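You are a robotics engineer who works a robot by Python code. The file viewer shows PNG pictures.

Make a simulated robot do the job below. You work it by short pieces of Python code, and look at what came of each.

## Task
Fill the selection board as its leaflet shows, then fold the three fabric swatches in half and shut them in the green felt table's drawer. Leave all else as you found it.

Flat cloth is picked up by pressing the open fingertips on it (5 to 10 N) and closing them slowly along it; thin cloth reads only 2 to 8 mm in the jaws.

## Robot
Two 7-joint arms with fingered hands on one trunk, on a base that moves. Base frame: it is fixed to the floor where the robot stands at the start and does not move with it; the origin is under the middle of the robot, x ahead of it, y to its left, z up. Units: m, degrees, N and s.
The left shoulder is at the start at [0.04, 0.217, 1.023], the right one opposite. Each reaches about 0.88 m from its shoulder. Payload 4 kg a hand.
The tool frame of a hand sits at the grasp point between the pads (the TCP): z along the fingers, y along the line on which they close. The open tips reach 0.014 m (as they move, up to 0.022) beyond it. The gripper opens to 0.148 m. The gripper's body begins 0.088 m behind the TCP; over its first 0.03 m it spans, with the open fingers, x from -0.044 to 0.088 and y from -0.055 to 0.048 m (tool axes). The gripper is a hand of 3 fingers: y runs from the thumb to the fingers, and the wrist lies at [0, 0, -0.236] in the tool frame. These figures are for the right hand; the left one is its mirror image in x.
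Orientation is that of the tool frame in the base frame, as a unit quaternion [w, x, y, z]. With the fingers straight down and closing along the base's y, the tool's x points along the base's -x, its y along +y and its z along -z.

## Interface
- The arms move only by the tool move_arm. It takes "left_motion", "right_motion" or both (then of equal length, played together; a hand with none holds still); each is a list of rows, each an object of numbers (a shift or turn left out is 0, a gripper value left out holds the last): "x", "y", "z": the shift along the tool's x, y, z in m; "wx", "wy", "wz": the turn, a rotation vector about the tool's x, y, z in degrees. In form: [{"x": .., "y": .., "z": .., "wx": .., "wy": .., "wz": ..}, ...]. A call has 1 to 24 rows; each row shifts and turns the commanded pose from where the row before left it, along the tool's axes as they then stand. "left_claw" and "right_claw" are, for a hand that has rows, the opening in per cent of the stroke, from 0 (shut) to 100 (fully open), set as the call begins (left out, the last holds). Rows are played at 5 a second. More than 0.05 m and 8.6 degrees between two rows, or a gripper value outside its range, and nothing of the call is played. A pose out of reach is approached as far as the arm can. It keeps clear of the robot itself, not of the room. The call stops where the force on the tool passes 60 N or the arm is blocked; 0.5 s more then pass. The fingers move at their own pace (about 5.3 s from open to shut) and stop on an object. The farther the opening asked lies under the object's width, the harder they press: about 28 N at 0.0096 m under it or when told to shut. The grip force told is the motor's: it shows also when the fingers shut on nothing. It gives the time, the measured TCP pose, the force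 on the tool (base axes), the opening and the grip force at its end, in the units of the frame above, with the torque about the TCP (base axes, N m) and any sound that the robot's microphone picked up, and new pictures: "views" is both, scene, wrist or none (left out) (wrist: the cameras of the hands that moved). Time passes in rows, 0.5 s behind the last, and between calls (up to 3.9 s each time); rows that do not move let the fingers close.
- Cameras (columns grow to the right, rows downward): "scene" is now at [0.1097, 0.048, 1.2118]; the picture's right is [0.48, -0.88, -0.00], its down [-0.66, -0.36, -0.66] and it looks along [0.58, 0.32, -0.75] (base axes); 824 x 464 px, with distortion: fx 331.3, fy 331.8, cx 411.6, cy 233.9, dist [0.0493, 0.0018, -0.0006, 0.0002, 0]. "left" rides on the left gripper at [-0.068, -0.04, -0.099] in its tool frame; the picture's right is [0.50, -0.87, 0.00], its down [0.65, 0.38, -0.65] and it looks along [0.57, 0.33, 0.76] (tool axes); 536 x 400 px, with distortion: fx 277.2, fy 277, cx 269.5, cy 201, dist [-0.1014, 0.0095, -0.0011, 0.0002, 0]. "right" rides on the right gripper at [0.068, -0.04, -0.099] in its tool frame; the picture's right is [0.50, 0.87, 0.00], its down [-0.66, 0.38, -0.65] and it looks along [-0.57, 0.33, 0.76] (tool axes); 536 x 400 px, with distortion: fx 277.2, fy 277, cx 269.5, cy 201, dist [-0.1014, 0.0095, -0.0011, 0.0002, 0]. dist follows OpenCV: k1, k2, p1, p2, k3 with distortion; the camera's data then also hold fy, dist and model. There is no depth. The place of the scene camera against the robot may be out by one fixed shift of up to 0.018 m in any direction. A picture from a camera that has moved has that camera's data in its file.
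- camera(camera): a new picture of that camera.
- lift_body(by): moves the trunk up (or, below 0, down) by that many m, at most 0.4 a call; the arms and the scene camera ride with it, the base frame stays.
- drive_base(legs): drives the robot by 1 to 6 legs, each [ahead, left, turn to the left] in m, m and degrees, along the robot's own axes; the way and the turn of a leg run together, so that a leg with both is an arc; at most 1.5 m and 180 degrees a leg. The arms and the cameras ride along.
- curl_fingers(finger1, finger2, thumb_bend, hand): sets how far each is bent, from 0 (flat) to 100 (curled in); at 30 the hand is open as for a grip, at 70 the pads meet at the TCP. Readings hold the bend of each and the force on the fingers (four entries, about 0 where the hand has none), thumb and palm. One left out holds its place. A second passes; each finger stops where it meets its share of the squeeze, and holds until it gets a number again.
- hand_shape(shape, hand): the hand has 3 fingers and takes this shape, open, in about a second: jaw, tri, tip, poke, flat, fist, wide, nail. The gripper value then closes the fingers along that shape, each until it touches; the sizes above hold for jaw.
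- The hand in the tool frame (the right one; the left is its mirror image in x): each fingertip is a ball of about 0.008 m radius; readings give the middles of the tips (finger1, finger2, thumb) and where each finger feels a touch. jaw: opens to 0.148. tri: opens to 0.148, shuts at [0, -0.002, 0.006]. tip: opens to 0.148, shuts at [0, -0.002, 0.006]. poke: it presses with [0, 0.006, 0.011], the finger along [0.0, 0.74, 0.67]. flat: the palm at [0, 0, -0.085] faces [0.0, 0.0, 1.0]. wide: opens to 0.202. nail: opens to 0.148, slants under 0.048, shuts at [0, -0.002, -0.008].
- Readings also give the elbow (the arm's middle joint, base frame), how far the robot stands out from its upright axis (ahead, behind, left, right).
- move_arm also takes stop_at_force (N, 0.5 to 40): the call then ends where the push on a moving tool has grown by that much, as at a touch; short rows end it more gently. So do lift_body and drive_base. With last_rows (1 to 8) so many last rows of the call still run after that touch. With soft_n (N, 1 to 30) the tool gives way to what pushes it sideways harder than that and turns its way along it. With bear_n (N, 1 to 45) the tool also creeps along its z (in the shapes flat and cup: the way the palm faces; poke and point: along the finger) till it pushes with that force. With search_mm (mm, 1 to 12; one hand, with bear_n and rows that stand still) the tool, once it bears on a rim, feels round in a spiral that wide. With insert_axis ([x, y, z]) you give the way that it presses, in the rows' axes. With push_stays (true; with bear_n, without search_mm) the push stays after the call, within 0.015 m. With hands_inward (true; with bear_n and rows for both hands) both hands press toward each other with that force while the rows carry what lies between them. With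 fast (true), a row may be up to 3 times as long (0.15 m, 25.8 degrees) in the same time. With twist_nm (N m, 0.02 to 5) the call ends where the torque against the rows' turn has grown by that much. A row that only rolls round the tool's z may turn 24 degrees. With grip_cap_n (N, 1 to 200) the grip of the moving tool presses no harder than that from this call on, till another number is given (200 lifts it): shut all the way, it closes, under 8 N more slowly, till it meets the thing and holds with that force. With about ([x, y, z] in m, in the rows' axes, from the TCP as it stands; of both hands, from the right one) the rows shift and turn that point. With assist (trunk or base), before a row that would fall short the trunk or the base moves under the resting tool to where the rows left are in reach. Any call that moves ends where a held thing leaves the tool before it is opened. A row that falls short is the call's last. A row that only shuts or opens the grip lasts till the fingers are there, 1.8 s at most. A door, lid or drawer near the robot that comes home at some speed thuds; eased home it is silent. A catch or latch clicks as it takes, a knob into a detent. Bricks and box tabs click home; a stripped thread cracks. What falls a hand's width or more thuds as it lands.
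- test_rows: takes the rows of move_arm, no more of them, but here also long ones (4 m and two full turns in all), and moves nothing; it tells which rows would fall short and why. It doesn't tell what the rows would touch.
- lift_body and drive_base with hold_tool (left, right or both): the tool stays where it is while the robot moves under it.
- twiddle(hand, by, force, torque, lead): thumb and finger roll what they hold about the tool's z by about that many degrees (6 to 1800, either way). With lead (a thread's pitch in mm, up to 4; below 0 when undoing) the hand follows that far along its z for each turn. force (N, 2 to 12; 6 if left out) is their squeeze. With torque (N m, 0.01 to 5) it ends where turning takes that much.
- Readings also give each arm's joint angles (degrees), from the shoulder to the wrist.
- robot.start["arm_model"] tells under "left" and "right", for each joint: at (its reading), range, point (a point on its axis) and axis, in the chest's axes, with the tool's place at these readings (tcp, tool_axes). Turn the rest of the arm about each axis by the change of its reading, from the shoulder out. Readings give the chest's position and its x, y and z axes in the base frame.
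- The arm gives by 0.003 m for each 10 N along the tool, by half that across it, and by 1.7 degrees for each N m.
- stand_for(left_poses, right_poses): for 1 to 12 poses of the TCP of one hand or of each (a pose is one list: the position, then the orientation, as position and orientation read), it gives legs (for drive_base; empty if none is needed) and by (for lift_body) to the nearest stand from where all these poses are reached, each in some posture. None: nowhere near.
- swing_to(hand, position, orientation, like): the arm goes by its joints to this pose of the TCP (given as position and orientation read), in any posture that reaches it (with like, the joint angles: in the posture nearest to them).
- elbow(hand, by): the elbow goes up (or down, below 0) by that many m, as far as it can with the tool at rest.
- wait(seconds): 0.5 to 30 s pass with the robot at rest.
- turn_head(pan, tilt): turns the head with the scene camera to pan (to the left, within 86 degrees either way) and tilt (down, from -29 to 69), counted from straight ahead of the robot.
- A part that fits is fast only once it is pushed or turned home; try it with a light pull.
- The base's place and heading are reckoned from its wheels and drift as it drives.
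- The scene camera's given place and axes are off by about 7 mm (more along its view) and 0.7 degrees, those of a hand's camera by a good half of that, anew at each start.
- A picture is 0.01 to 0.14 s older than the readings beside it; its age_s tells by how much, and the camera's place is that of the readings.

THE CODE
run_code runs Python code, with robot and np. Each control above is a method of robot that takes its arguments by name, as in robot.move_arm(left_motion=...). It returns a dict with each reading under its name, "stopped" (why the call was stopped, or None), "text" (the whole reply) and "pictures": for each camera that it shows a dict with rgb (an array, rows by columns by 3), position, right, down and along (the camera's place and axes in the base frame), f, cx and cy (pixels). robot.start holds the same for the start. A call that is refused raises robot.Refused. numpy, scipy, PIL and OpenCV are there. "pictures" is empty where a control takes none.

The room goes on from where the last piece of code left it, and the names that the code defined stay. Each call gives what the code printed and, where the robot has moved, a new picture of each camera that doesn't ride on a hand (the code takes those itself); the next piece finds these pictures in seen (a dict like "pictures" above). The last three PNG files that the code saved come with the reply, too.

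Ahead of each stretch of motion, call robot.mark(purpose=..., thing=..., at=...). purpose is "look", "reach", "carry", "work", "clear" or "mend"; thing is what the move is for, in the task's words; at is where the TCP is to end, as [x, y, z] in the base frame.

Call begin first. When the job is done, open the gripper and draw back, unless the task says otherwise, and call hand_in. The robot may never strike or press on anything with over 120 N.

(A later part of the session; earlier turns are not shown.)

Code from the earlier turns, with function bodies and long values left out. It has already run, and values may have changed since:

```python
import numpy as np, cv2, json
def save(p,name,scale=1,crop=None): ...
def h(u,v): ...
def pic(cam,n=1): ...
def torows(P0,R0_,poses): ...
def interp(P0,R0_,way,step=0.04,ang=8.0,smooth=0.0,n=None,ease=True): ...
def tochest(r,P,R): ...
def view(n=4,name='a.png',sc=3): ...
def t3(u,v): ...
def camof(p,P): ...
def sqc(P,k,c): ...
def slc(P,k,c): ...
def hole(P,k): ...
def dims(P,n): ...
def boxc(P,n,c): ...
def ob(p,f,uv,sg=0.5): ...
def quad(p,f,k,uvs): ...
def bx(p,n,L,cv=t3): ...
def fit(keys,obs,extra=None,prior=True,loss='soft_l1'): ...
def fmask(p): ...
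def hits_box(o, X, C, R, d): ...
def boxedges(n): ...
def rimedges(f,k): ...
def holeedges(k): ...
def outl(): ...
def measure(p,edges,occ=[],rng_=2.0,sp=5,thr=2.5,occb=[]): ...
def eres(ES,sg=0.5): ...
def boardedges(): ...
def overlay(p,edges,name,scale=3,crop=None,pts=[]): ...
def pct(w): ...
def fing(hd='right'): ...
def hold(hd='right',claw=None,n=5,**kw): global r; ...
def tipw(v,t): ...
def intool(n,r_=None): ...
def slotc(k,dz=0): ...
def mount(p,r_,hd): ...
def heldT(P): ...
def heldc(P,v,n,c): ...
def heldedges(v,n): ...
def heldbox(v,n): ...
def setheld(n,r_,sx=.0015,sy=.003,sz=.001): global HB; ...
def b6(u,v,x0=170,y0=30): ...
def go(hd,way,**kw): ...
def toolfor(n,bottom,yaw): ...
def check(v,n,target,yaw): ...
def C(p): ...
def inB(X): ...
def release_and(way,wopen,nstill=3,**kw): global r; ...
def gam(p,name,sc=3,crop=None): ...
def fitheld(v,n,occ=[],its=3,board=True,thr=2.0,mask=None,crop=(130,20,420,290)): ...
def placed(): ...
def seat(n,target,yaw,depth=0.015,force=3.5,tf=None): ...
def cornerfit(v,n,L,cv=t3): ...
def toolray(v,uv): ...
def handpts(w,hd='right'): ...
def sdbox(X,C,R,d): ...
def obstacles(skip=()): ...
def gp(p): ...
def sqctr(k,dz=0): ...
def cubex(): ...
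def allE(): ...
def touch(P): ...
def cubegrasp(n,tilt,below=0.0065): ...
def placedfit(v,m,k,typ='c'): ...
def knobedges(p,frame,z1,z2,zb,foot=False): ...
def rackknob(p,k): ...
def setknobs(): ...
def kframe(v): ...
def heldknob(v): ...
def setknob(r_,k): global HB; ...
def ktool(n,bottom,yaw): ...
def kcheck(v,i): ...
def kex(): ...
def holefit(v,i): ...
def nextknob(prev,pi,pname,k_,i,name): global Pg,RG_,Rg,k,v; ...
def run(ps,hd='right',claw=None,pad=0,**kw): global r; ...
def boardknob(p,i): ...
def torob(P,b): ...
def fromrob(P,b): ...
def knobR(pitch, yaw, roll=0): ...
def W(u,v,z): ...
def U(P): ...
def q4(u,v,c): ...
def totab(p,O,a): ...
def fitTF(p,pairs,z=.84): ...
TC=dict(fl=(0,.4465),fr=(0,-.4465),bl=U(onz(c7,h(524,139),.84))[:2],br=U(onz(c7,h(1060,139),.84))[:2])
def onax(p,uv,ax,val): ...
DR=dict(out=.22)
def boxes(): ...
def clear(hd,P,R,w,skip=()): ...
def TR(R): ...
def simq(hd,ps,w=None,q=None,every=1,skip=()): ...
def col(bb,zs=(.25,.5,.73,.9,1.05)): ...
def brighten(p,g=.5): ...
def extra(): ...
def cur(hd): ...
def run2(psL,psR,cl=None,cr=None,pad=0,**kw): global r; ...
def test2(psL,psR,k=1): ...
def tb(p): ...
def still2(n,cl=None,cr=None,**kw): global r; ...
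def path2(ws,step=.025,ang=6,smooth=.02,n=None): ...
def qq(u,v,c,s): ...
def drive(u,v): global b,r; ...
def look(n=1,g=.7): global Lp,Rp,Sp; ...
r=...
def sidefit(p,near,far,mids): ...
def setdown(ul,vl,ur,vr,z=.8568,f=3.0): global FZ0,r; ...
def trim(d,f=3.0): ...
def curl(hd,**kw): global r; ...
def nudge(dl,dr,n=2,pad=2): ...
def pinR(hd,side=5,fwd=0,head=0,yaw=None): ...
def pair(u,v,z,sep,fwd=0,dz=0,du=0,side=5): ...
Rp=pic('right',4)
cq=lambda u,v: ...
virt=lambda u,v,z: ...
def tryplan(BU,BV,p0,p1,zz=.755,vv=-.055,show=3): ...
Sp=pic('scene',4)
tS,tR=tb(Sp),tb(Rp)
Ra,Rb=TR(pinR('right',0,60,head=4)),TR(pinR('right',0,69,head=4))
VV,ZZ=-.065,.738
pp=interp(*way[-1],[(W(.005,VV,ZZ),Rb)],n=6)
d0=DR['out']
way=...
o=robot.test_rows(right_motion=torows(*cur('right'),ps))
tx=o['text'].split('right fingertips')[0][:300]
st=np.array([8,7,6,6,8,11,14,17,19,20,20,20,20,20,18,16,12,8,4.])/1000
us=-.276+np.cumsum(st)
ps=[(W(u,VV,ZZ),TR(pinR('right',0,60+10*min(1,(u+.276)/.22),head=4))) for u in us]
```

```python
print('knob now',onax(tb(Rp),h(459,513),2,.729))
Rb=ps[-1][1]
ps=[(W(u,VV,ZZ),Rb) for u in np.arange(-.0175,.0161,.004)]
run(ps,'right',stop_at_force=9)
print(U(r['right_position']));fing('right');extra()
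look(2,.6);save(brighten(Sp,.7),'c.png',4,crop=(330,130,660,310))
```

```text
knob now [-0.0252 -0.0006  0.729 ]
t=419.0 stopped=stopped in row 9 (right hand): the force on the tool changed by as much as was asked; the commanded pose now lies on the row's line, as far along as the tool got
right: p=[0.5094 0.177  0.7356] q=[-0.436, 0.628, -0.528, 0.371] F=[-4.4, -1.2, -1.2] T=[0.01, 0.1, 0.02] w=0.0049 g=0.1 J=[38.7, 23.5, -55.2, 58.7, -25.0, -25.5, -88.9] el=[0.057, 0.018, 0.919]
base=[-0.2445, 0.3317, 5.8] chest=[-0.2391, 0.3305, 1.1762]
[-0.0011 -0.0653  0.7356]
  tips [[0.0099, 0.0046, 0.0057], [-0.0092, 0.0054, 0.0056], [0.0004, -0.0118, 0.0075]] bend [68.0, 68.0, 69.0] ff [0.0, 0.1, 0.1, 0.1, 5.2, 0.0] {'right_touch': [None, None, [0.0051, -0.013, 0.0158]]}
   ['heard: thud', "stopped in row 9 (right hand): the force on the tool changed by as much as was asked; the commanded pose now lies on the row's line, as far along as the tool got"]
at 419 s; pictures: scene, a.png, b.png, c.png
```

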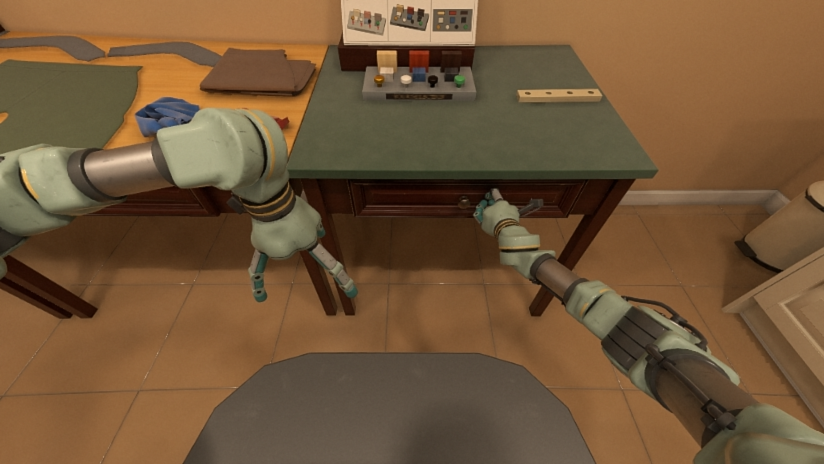

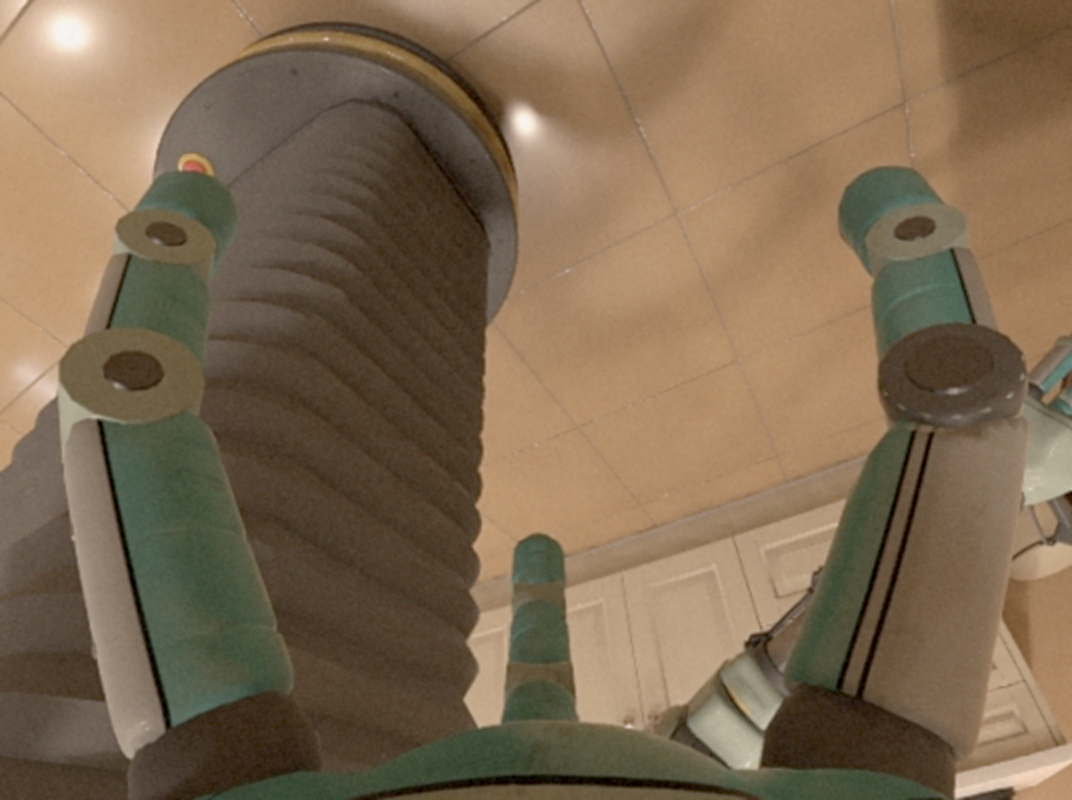

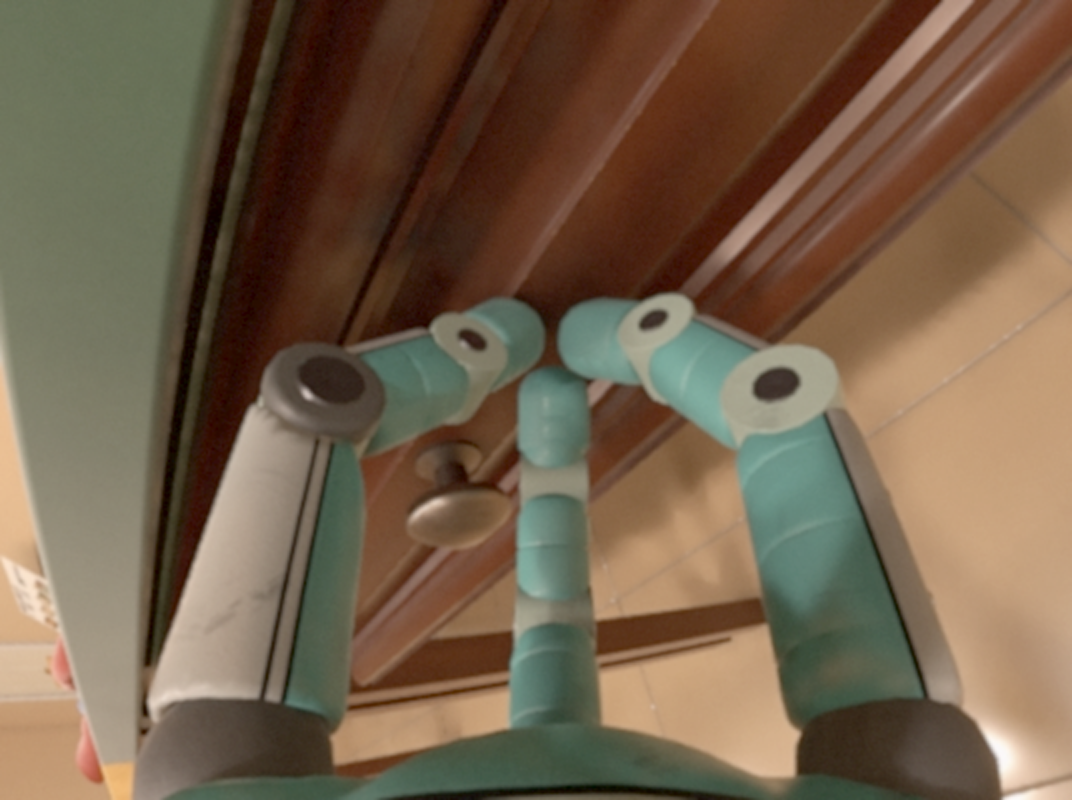

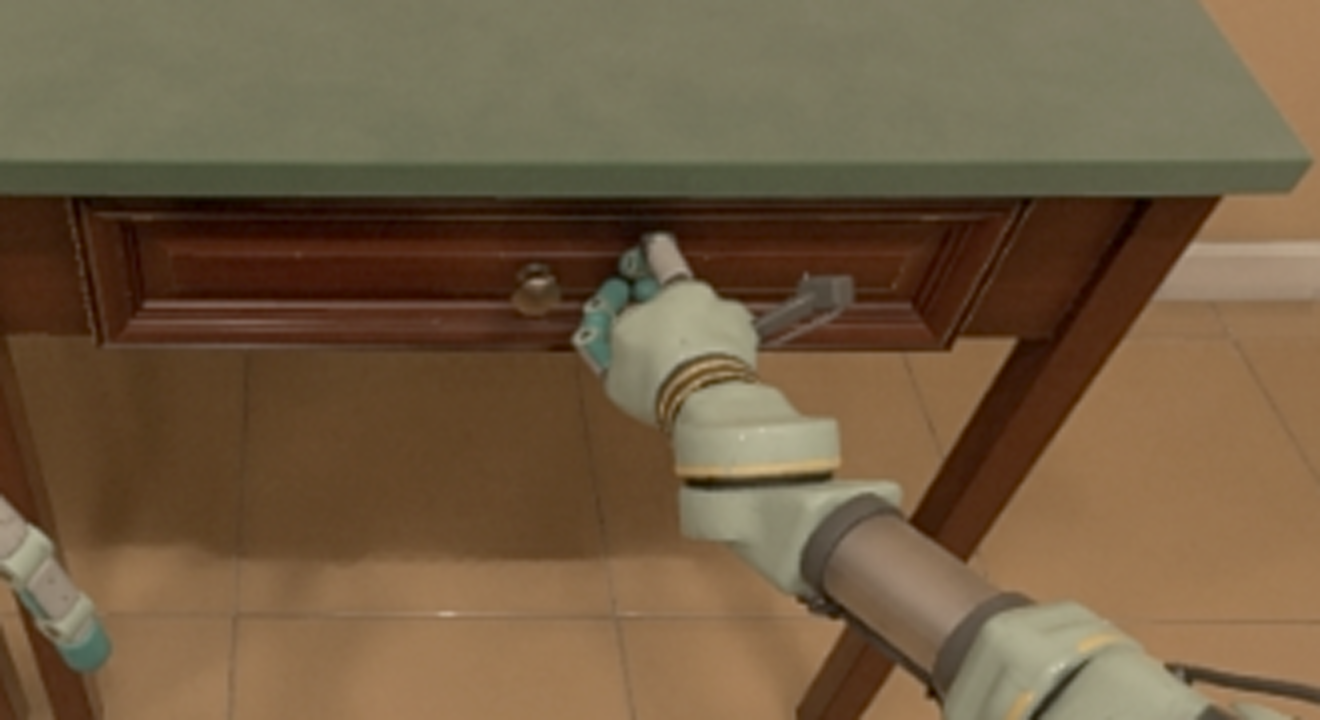

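```python
print('knob',onax(tb(Rp),h(459,513),2,.729))
way=[(W(-.08,VV-.005,ZZ),Rb),(W(-.25,VV-.03,.765),TR(pinR('right',0,56,head=4)))]
ps=interp(*cur('right'),way,.03,7,.02)
o=robot.test_rows(right_motion=torows(*cur('right'),ps));tx=o['text'].split('right fingertips')[0][:300];print(tx,len(ps))
if 'every row' in tx:
    robot.mark(purpose='clear',thing="green felt table's drawer",at=[float(x) for x in way[-1][0]])
    run(ps,'right',claw=100);extra()
    print(r['left_width'],r['right_width'])
    Sp=pic('scene',6);save(brighten(Sp,.8),'a.png',2);save(brighten(Sp,.8),'b.png',8,crop=(335,0,495,110));save(brighten(Sp,.6),'c.png',4,crop=(330,130,660,310))
```

```text
knob [-0.0006 -0.0008  0.729 ]
every row is in reach
 10
t=421.4 stopped=None
right: p=[0.2669 0.1218 0.7666] q=[-0.364, 0.674, -0.568, 0.302] F=[0.6, 0.0, -0.6] T=[0.04, -0.04, 0.02] w=0.1474 g=0.0 J=[16.2, 52.5, -55.2, 120.7, 6.4, -65.4, -89.2] el=[-0.073, -0.147, 0.95]
base=[-0.2446, 0.3317, 5.7] chest=[-0.2401, 0.33, 1.1763]
0.1459 0.1474
at 421 s; pictures: scene, a.png, b.png, c.png
```

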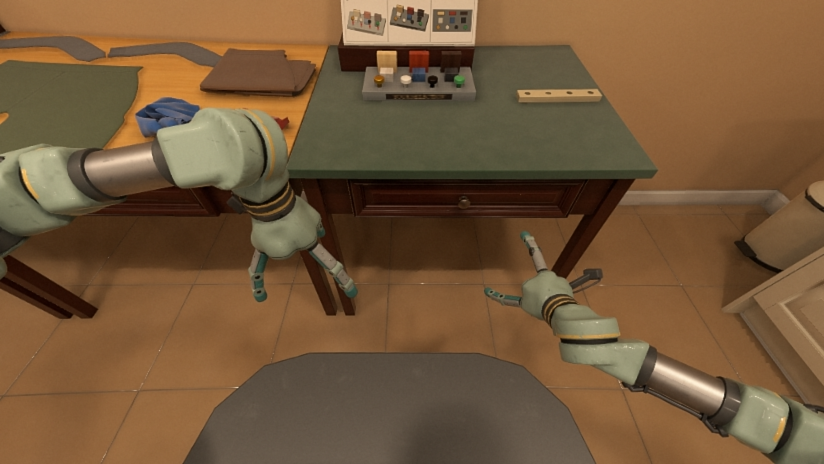

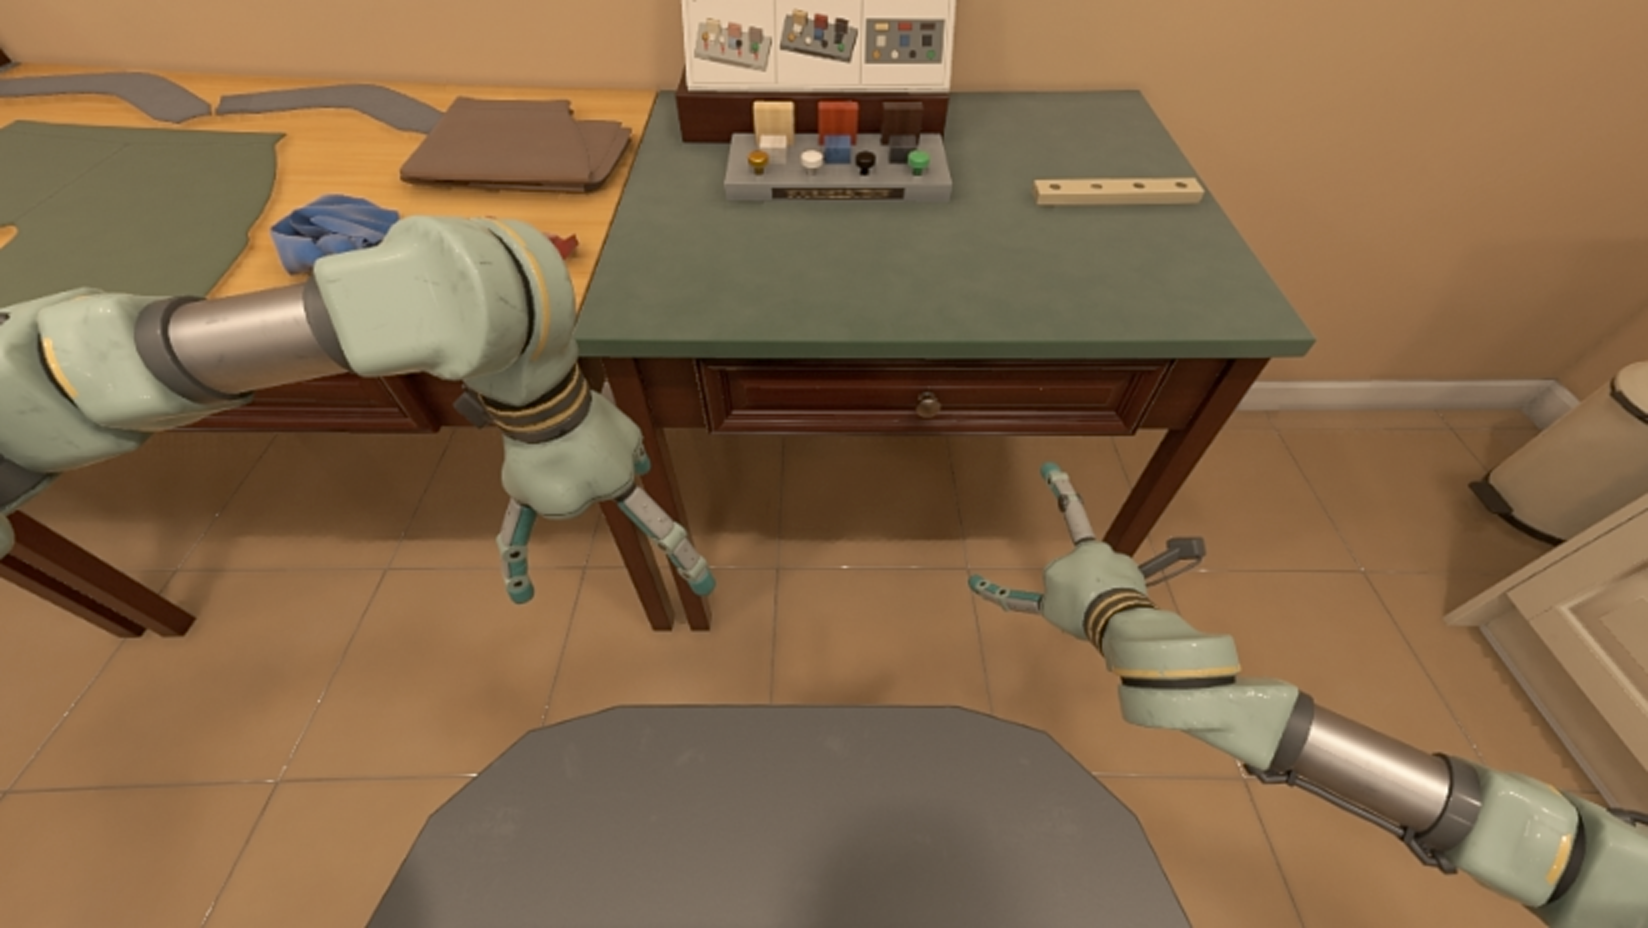

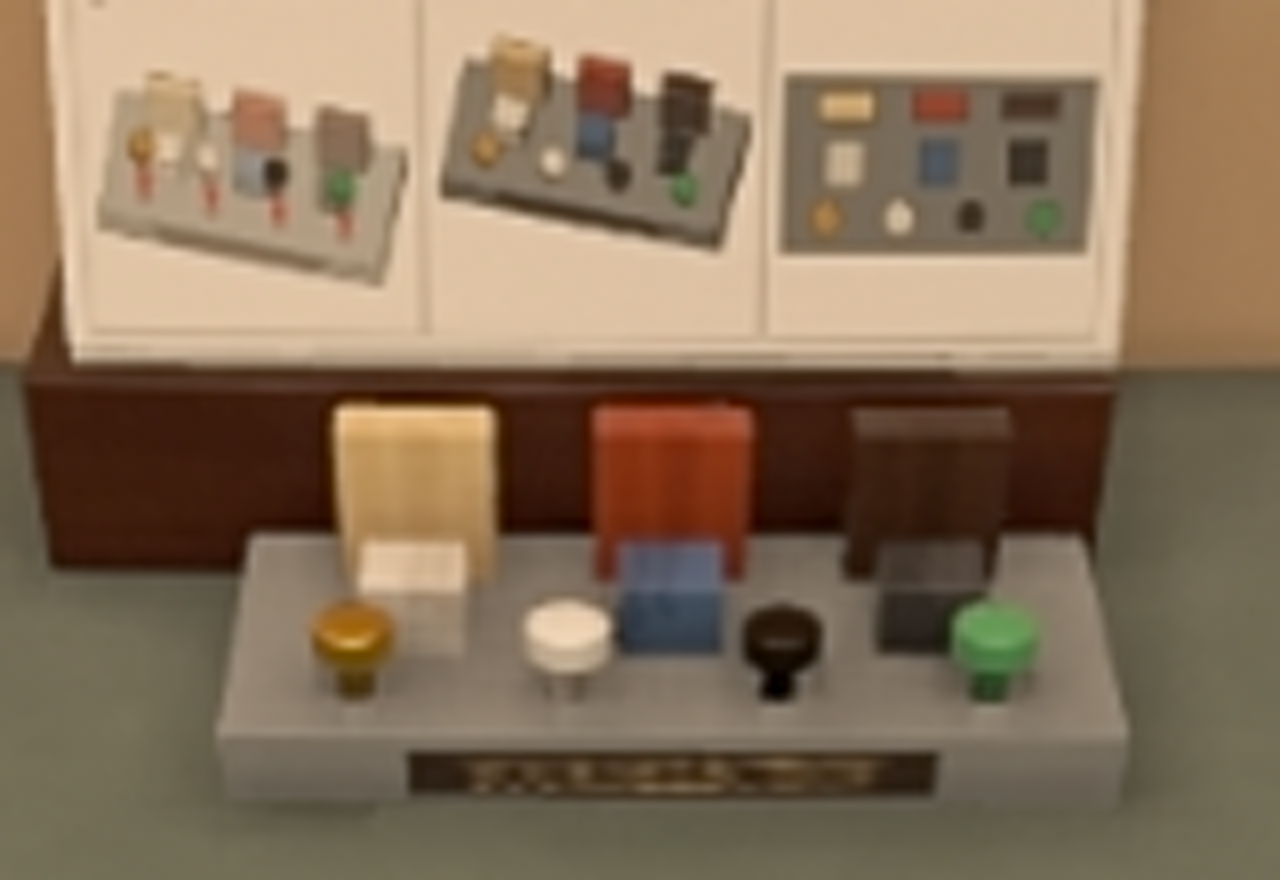

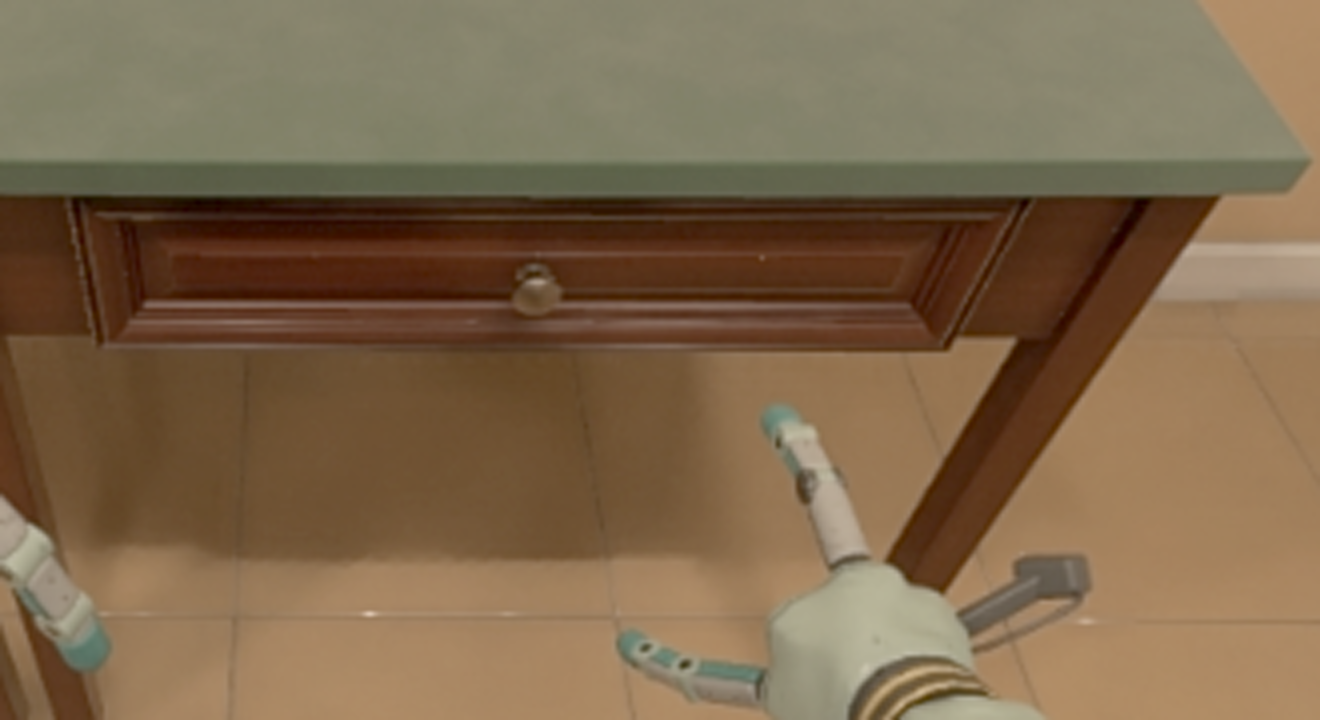

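Request:
hand_in()

```text
Handed in.
```

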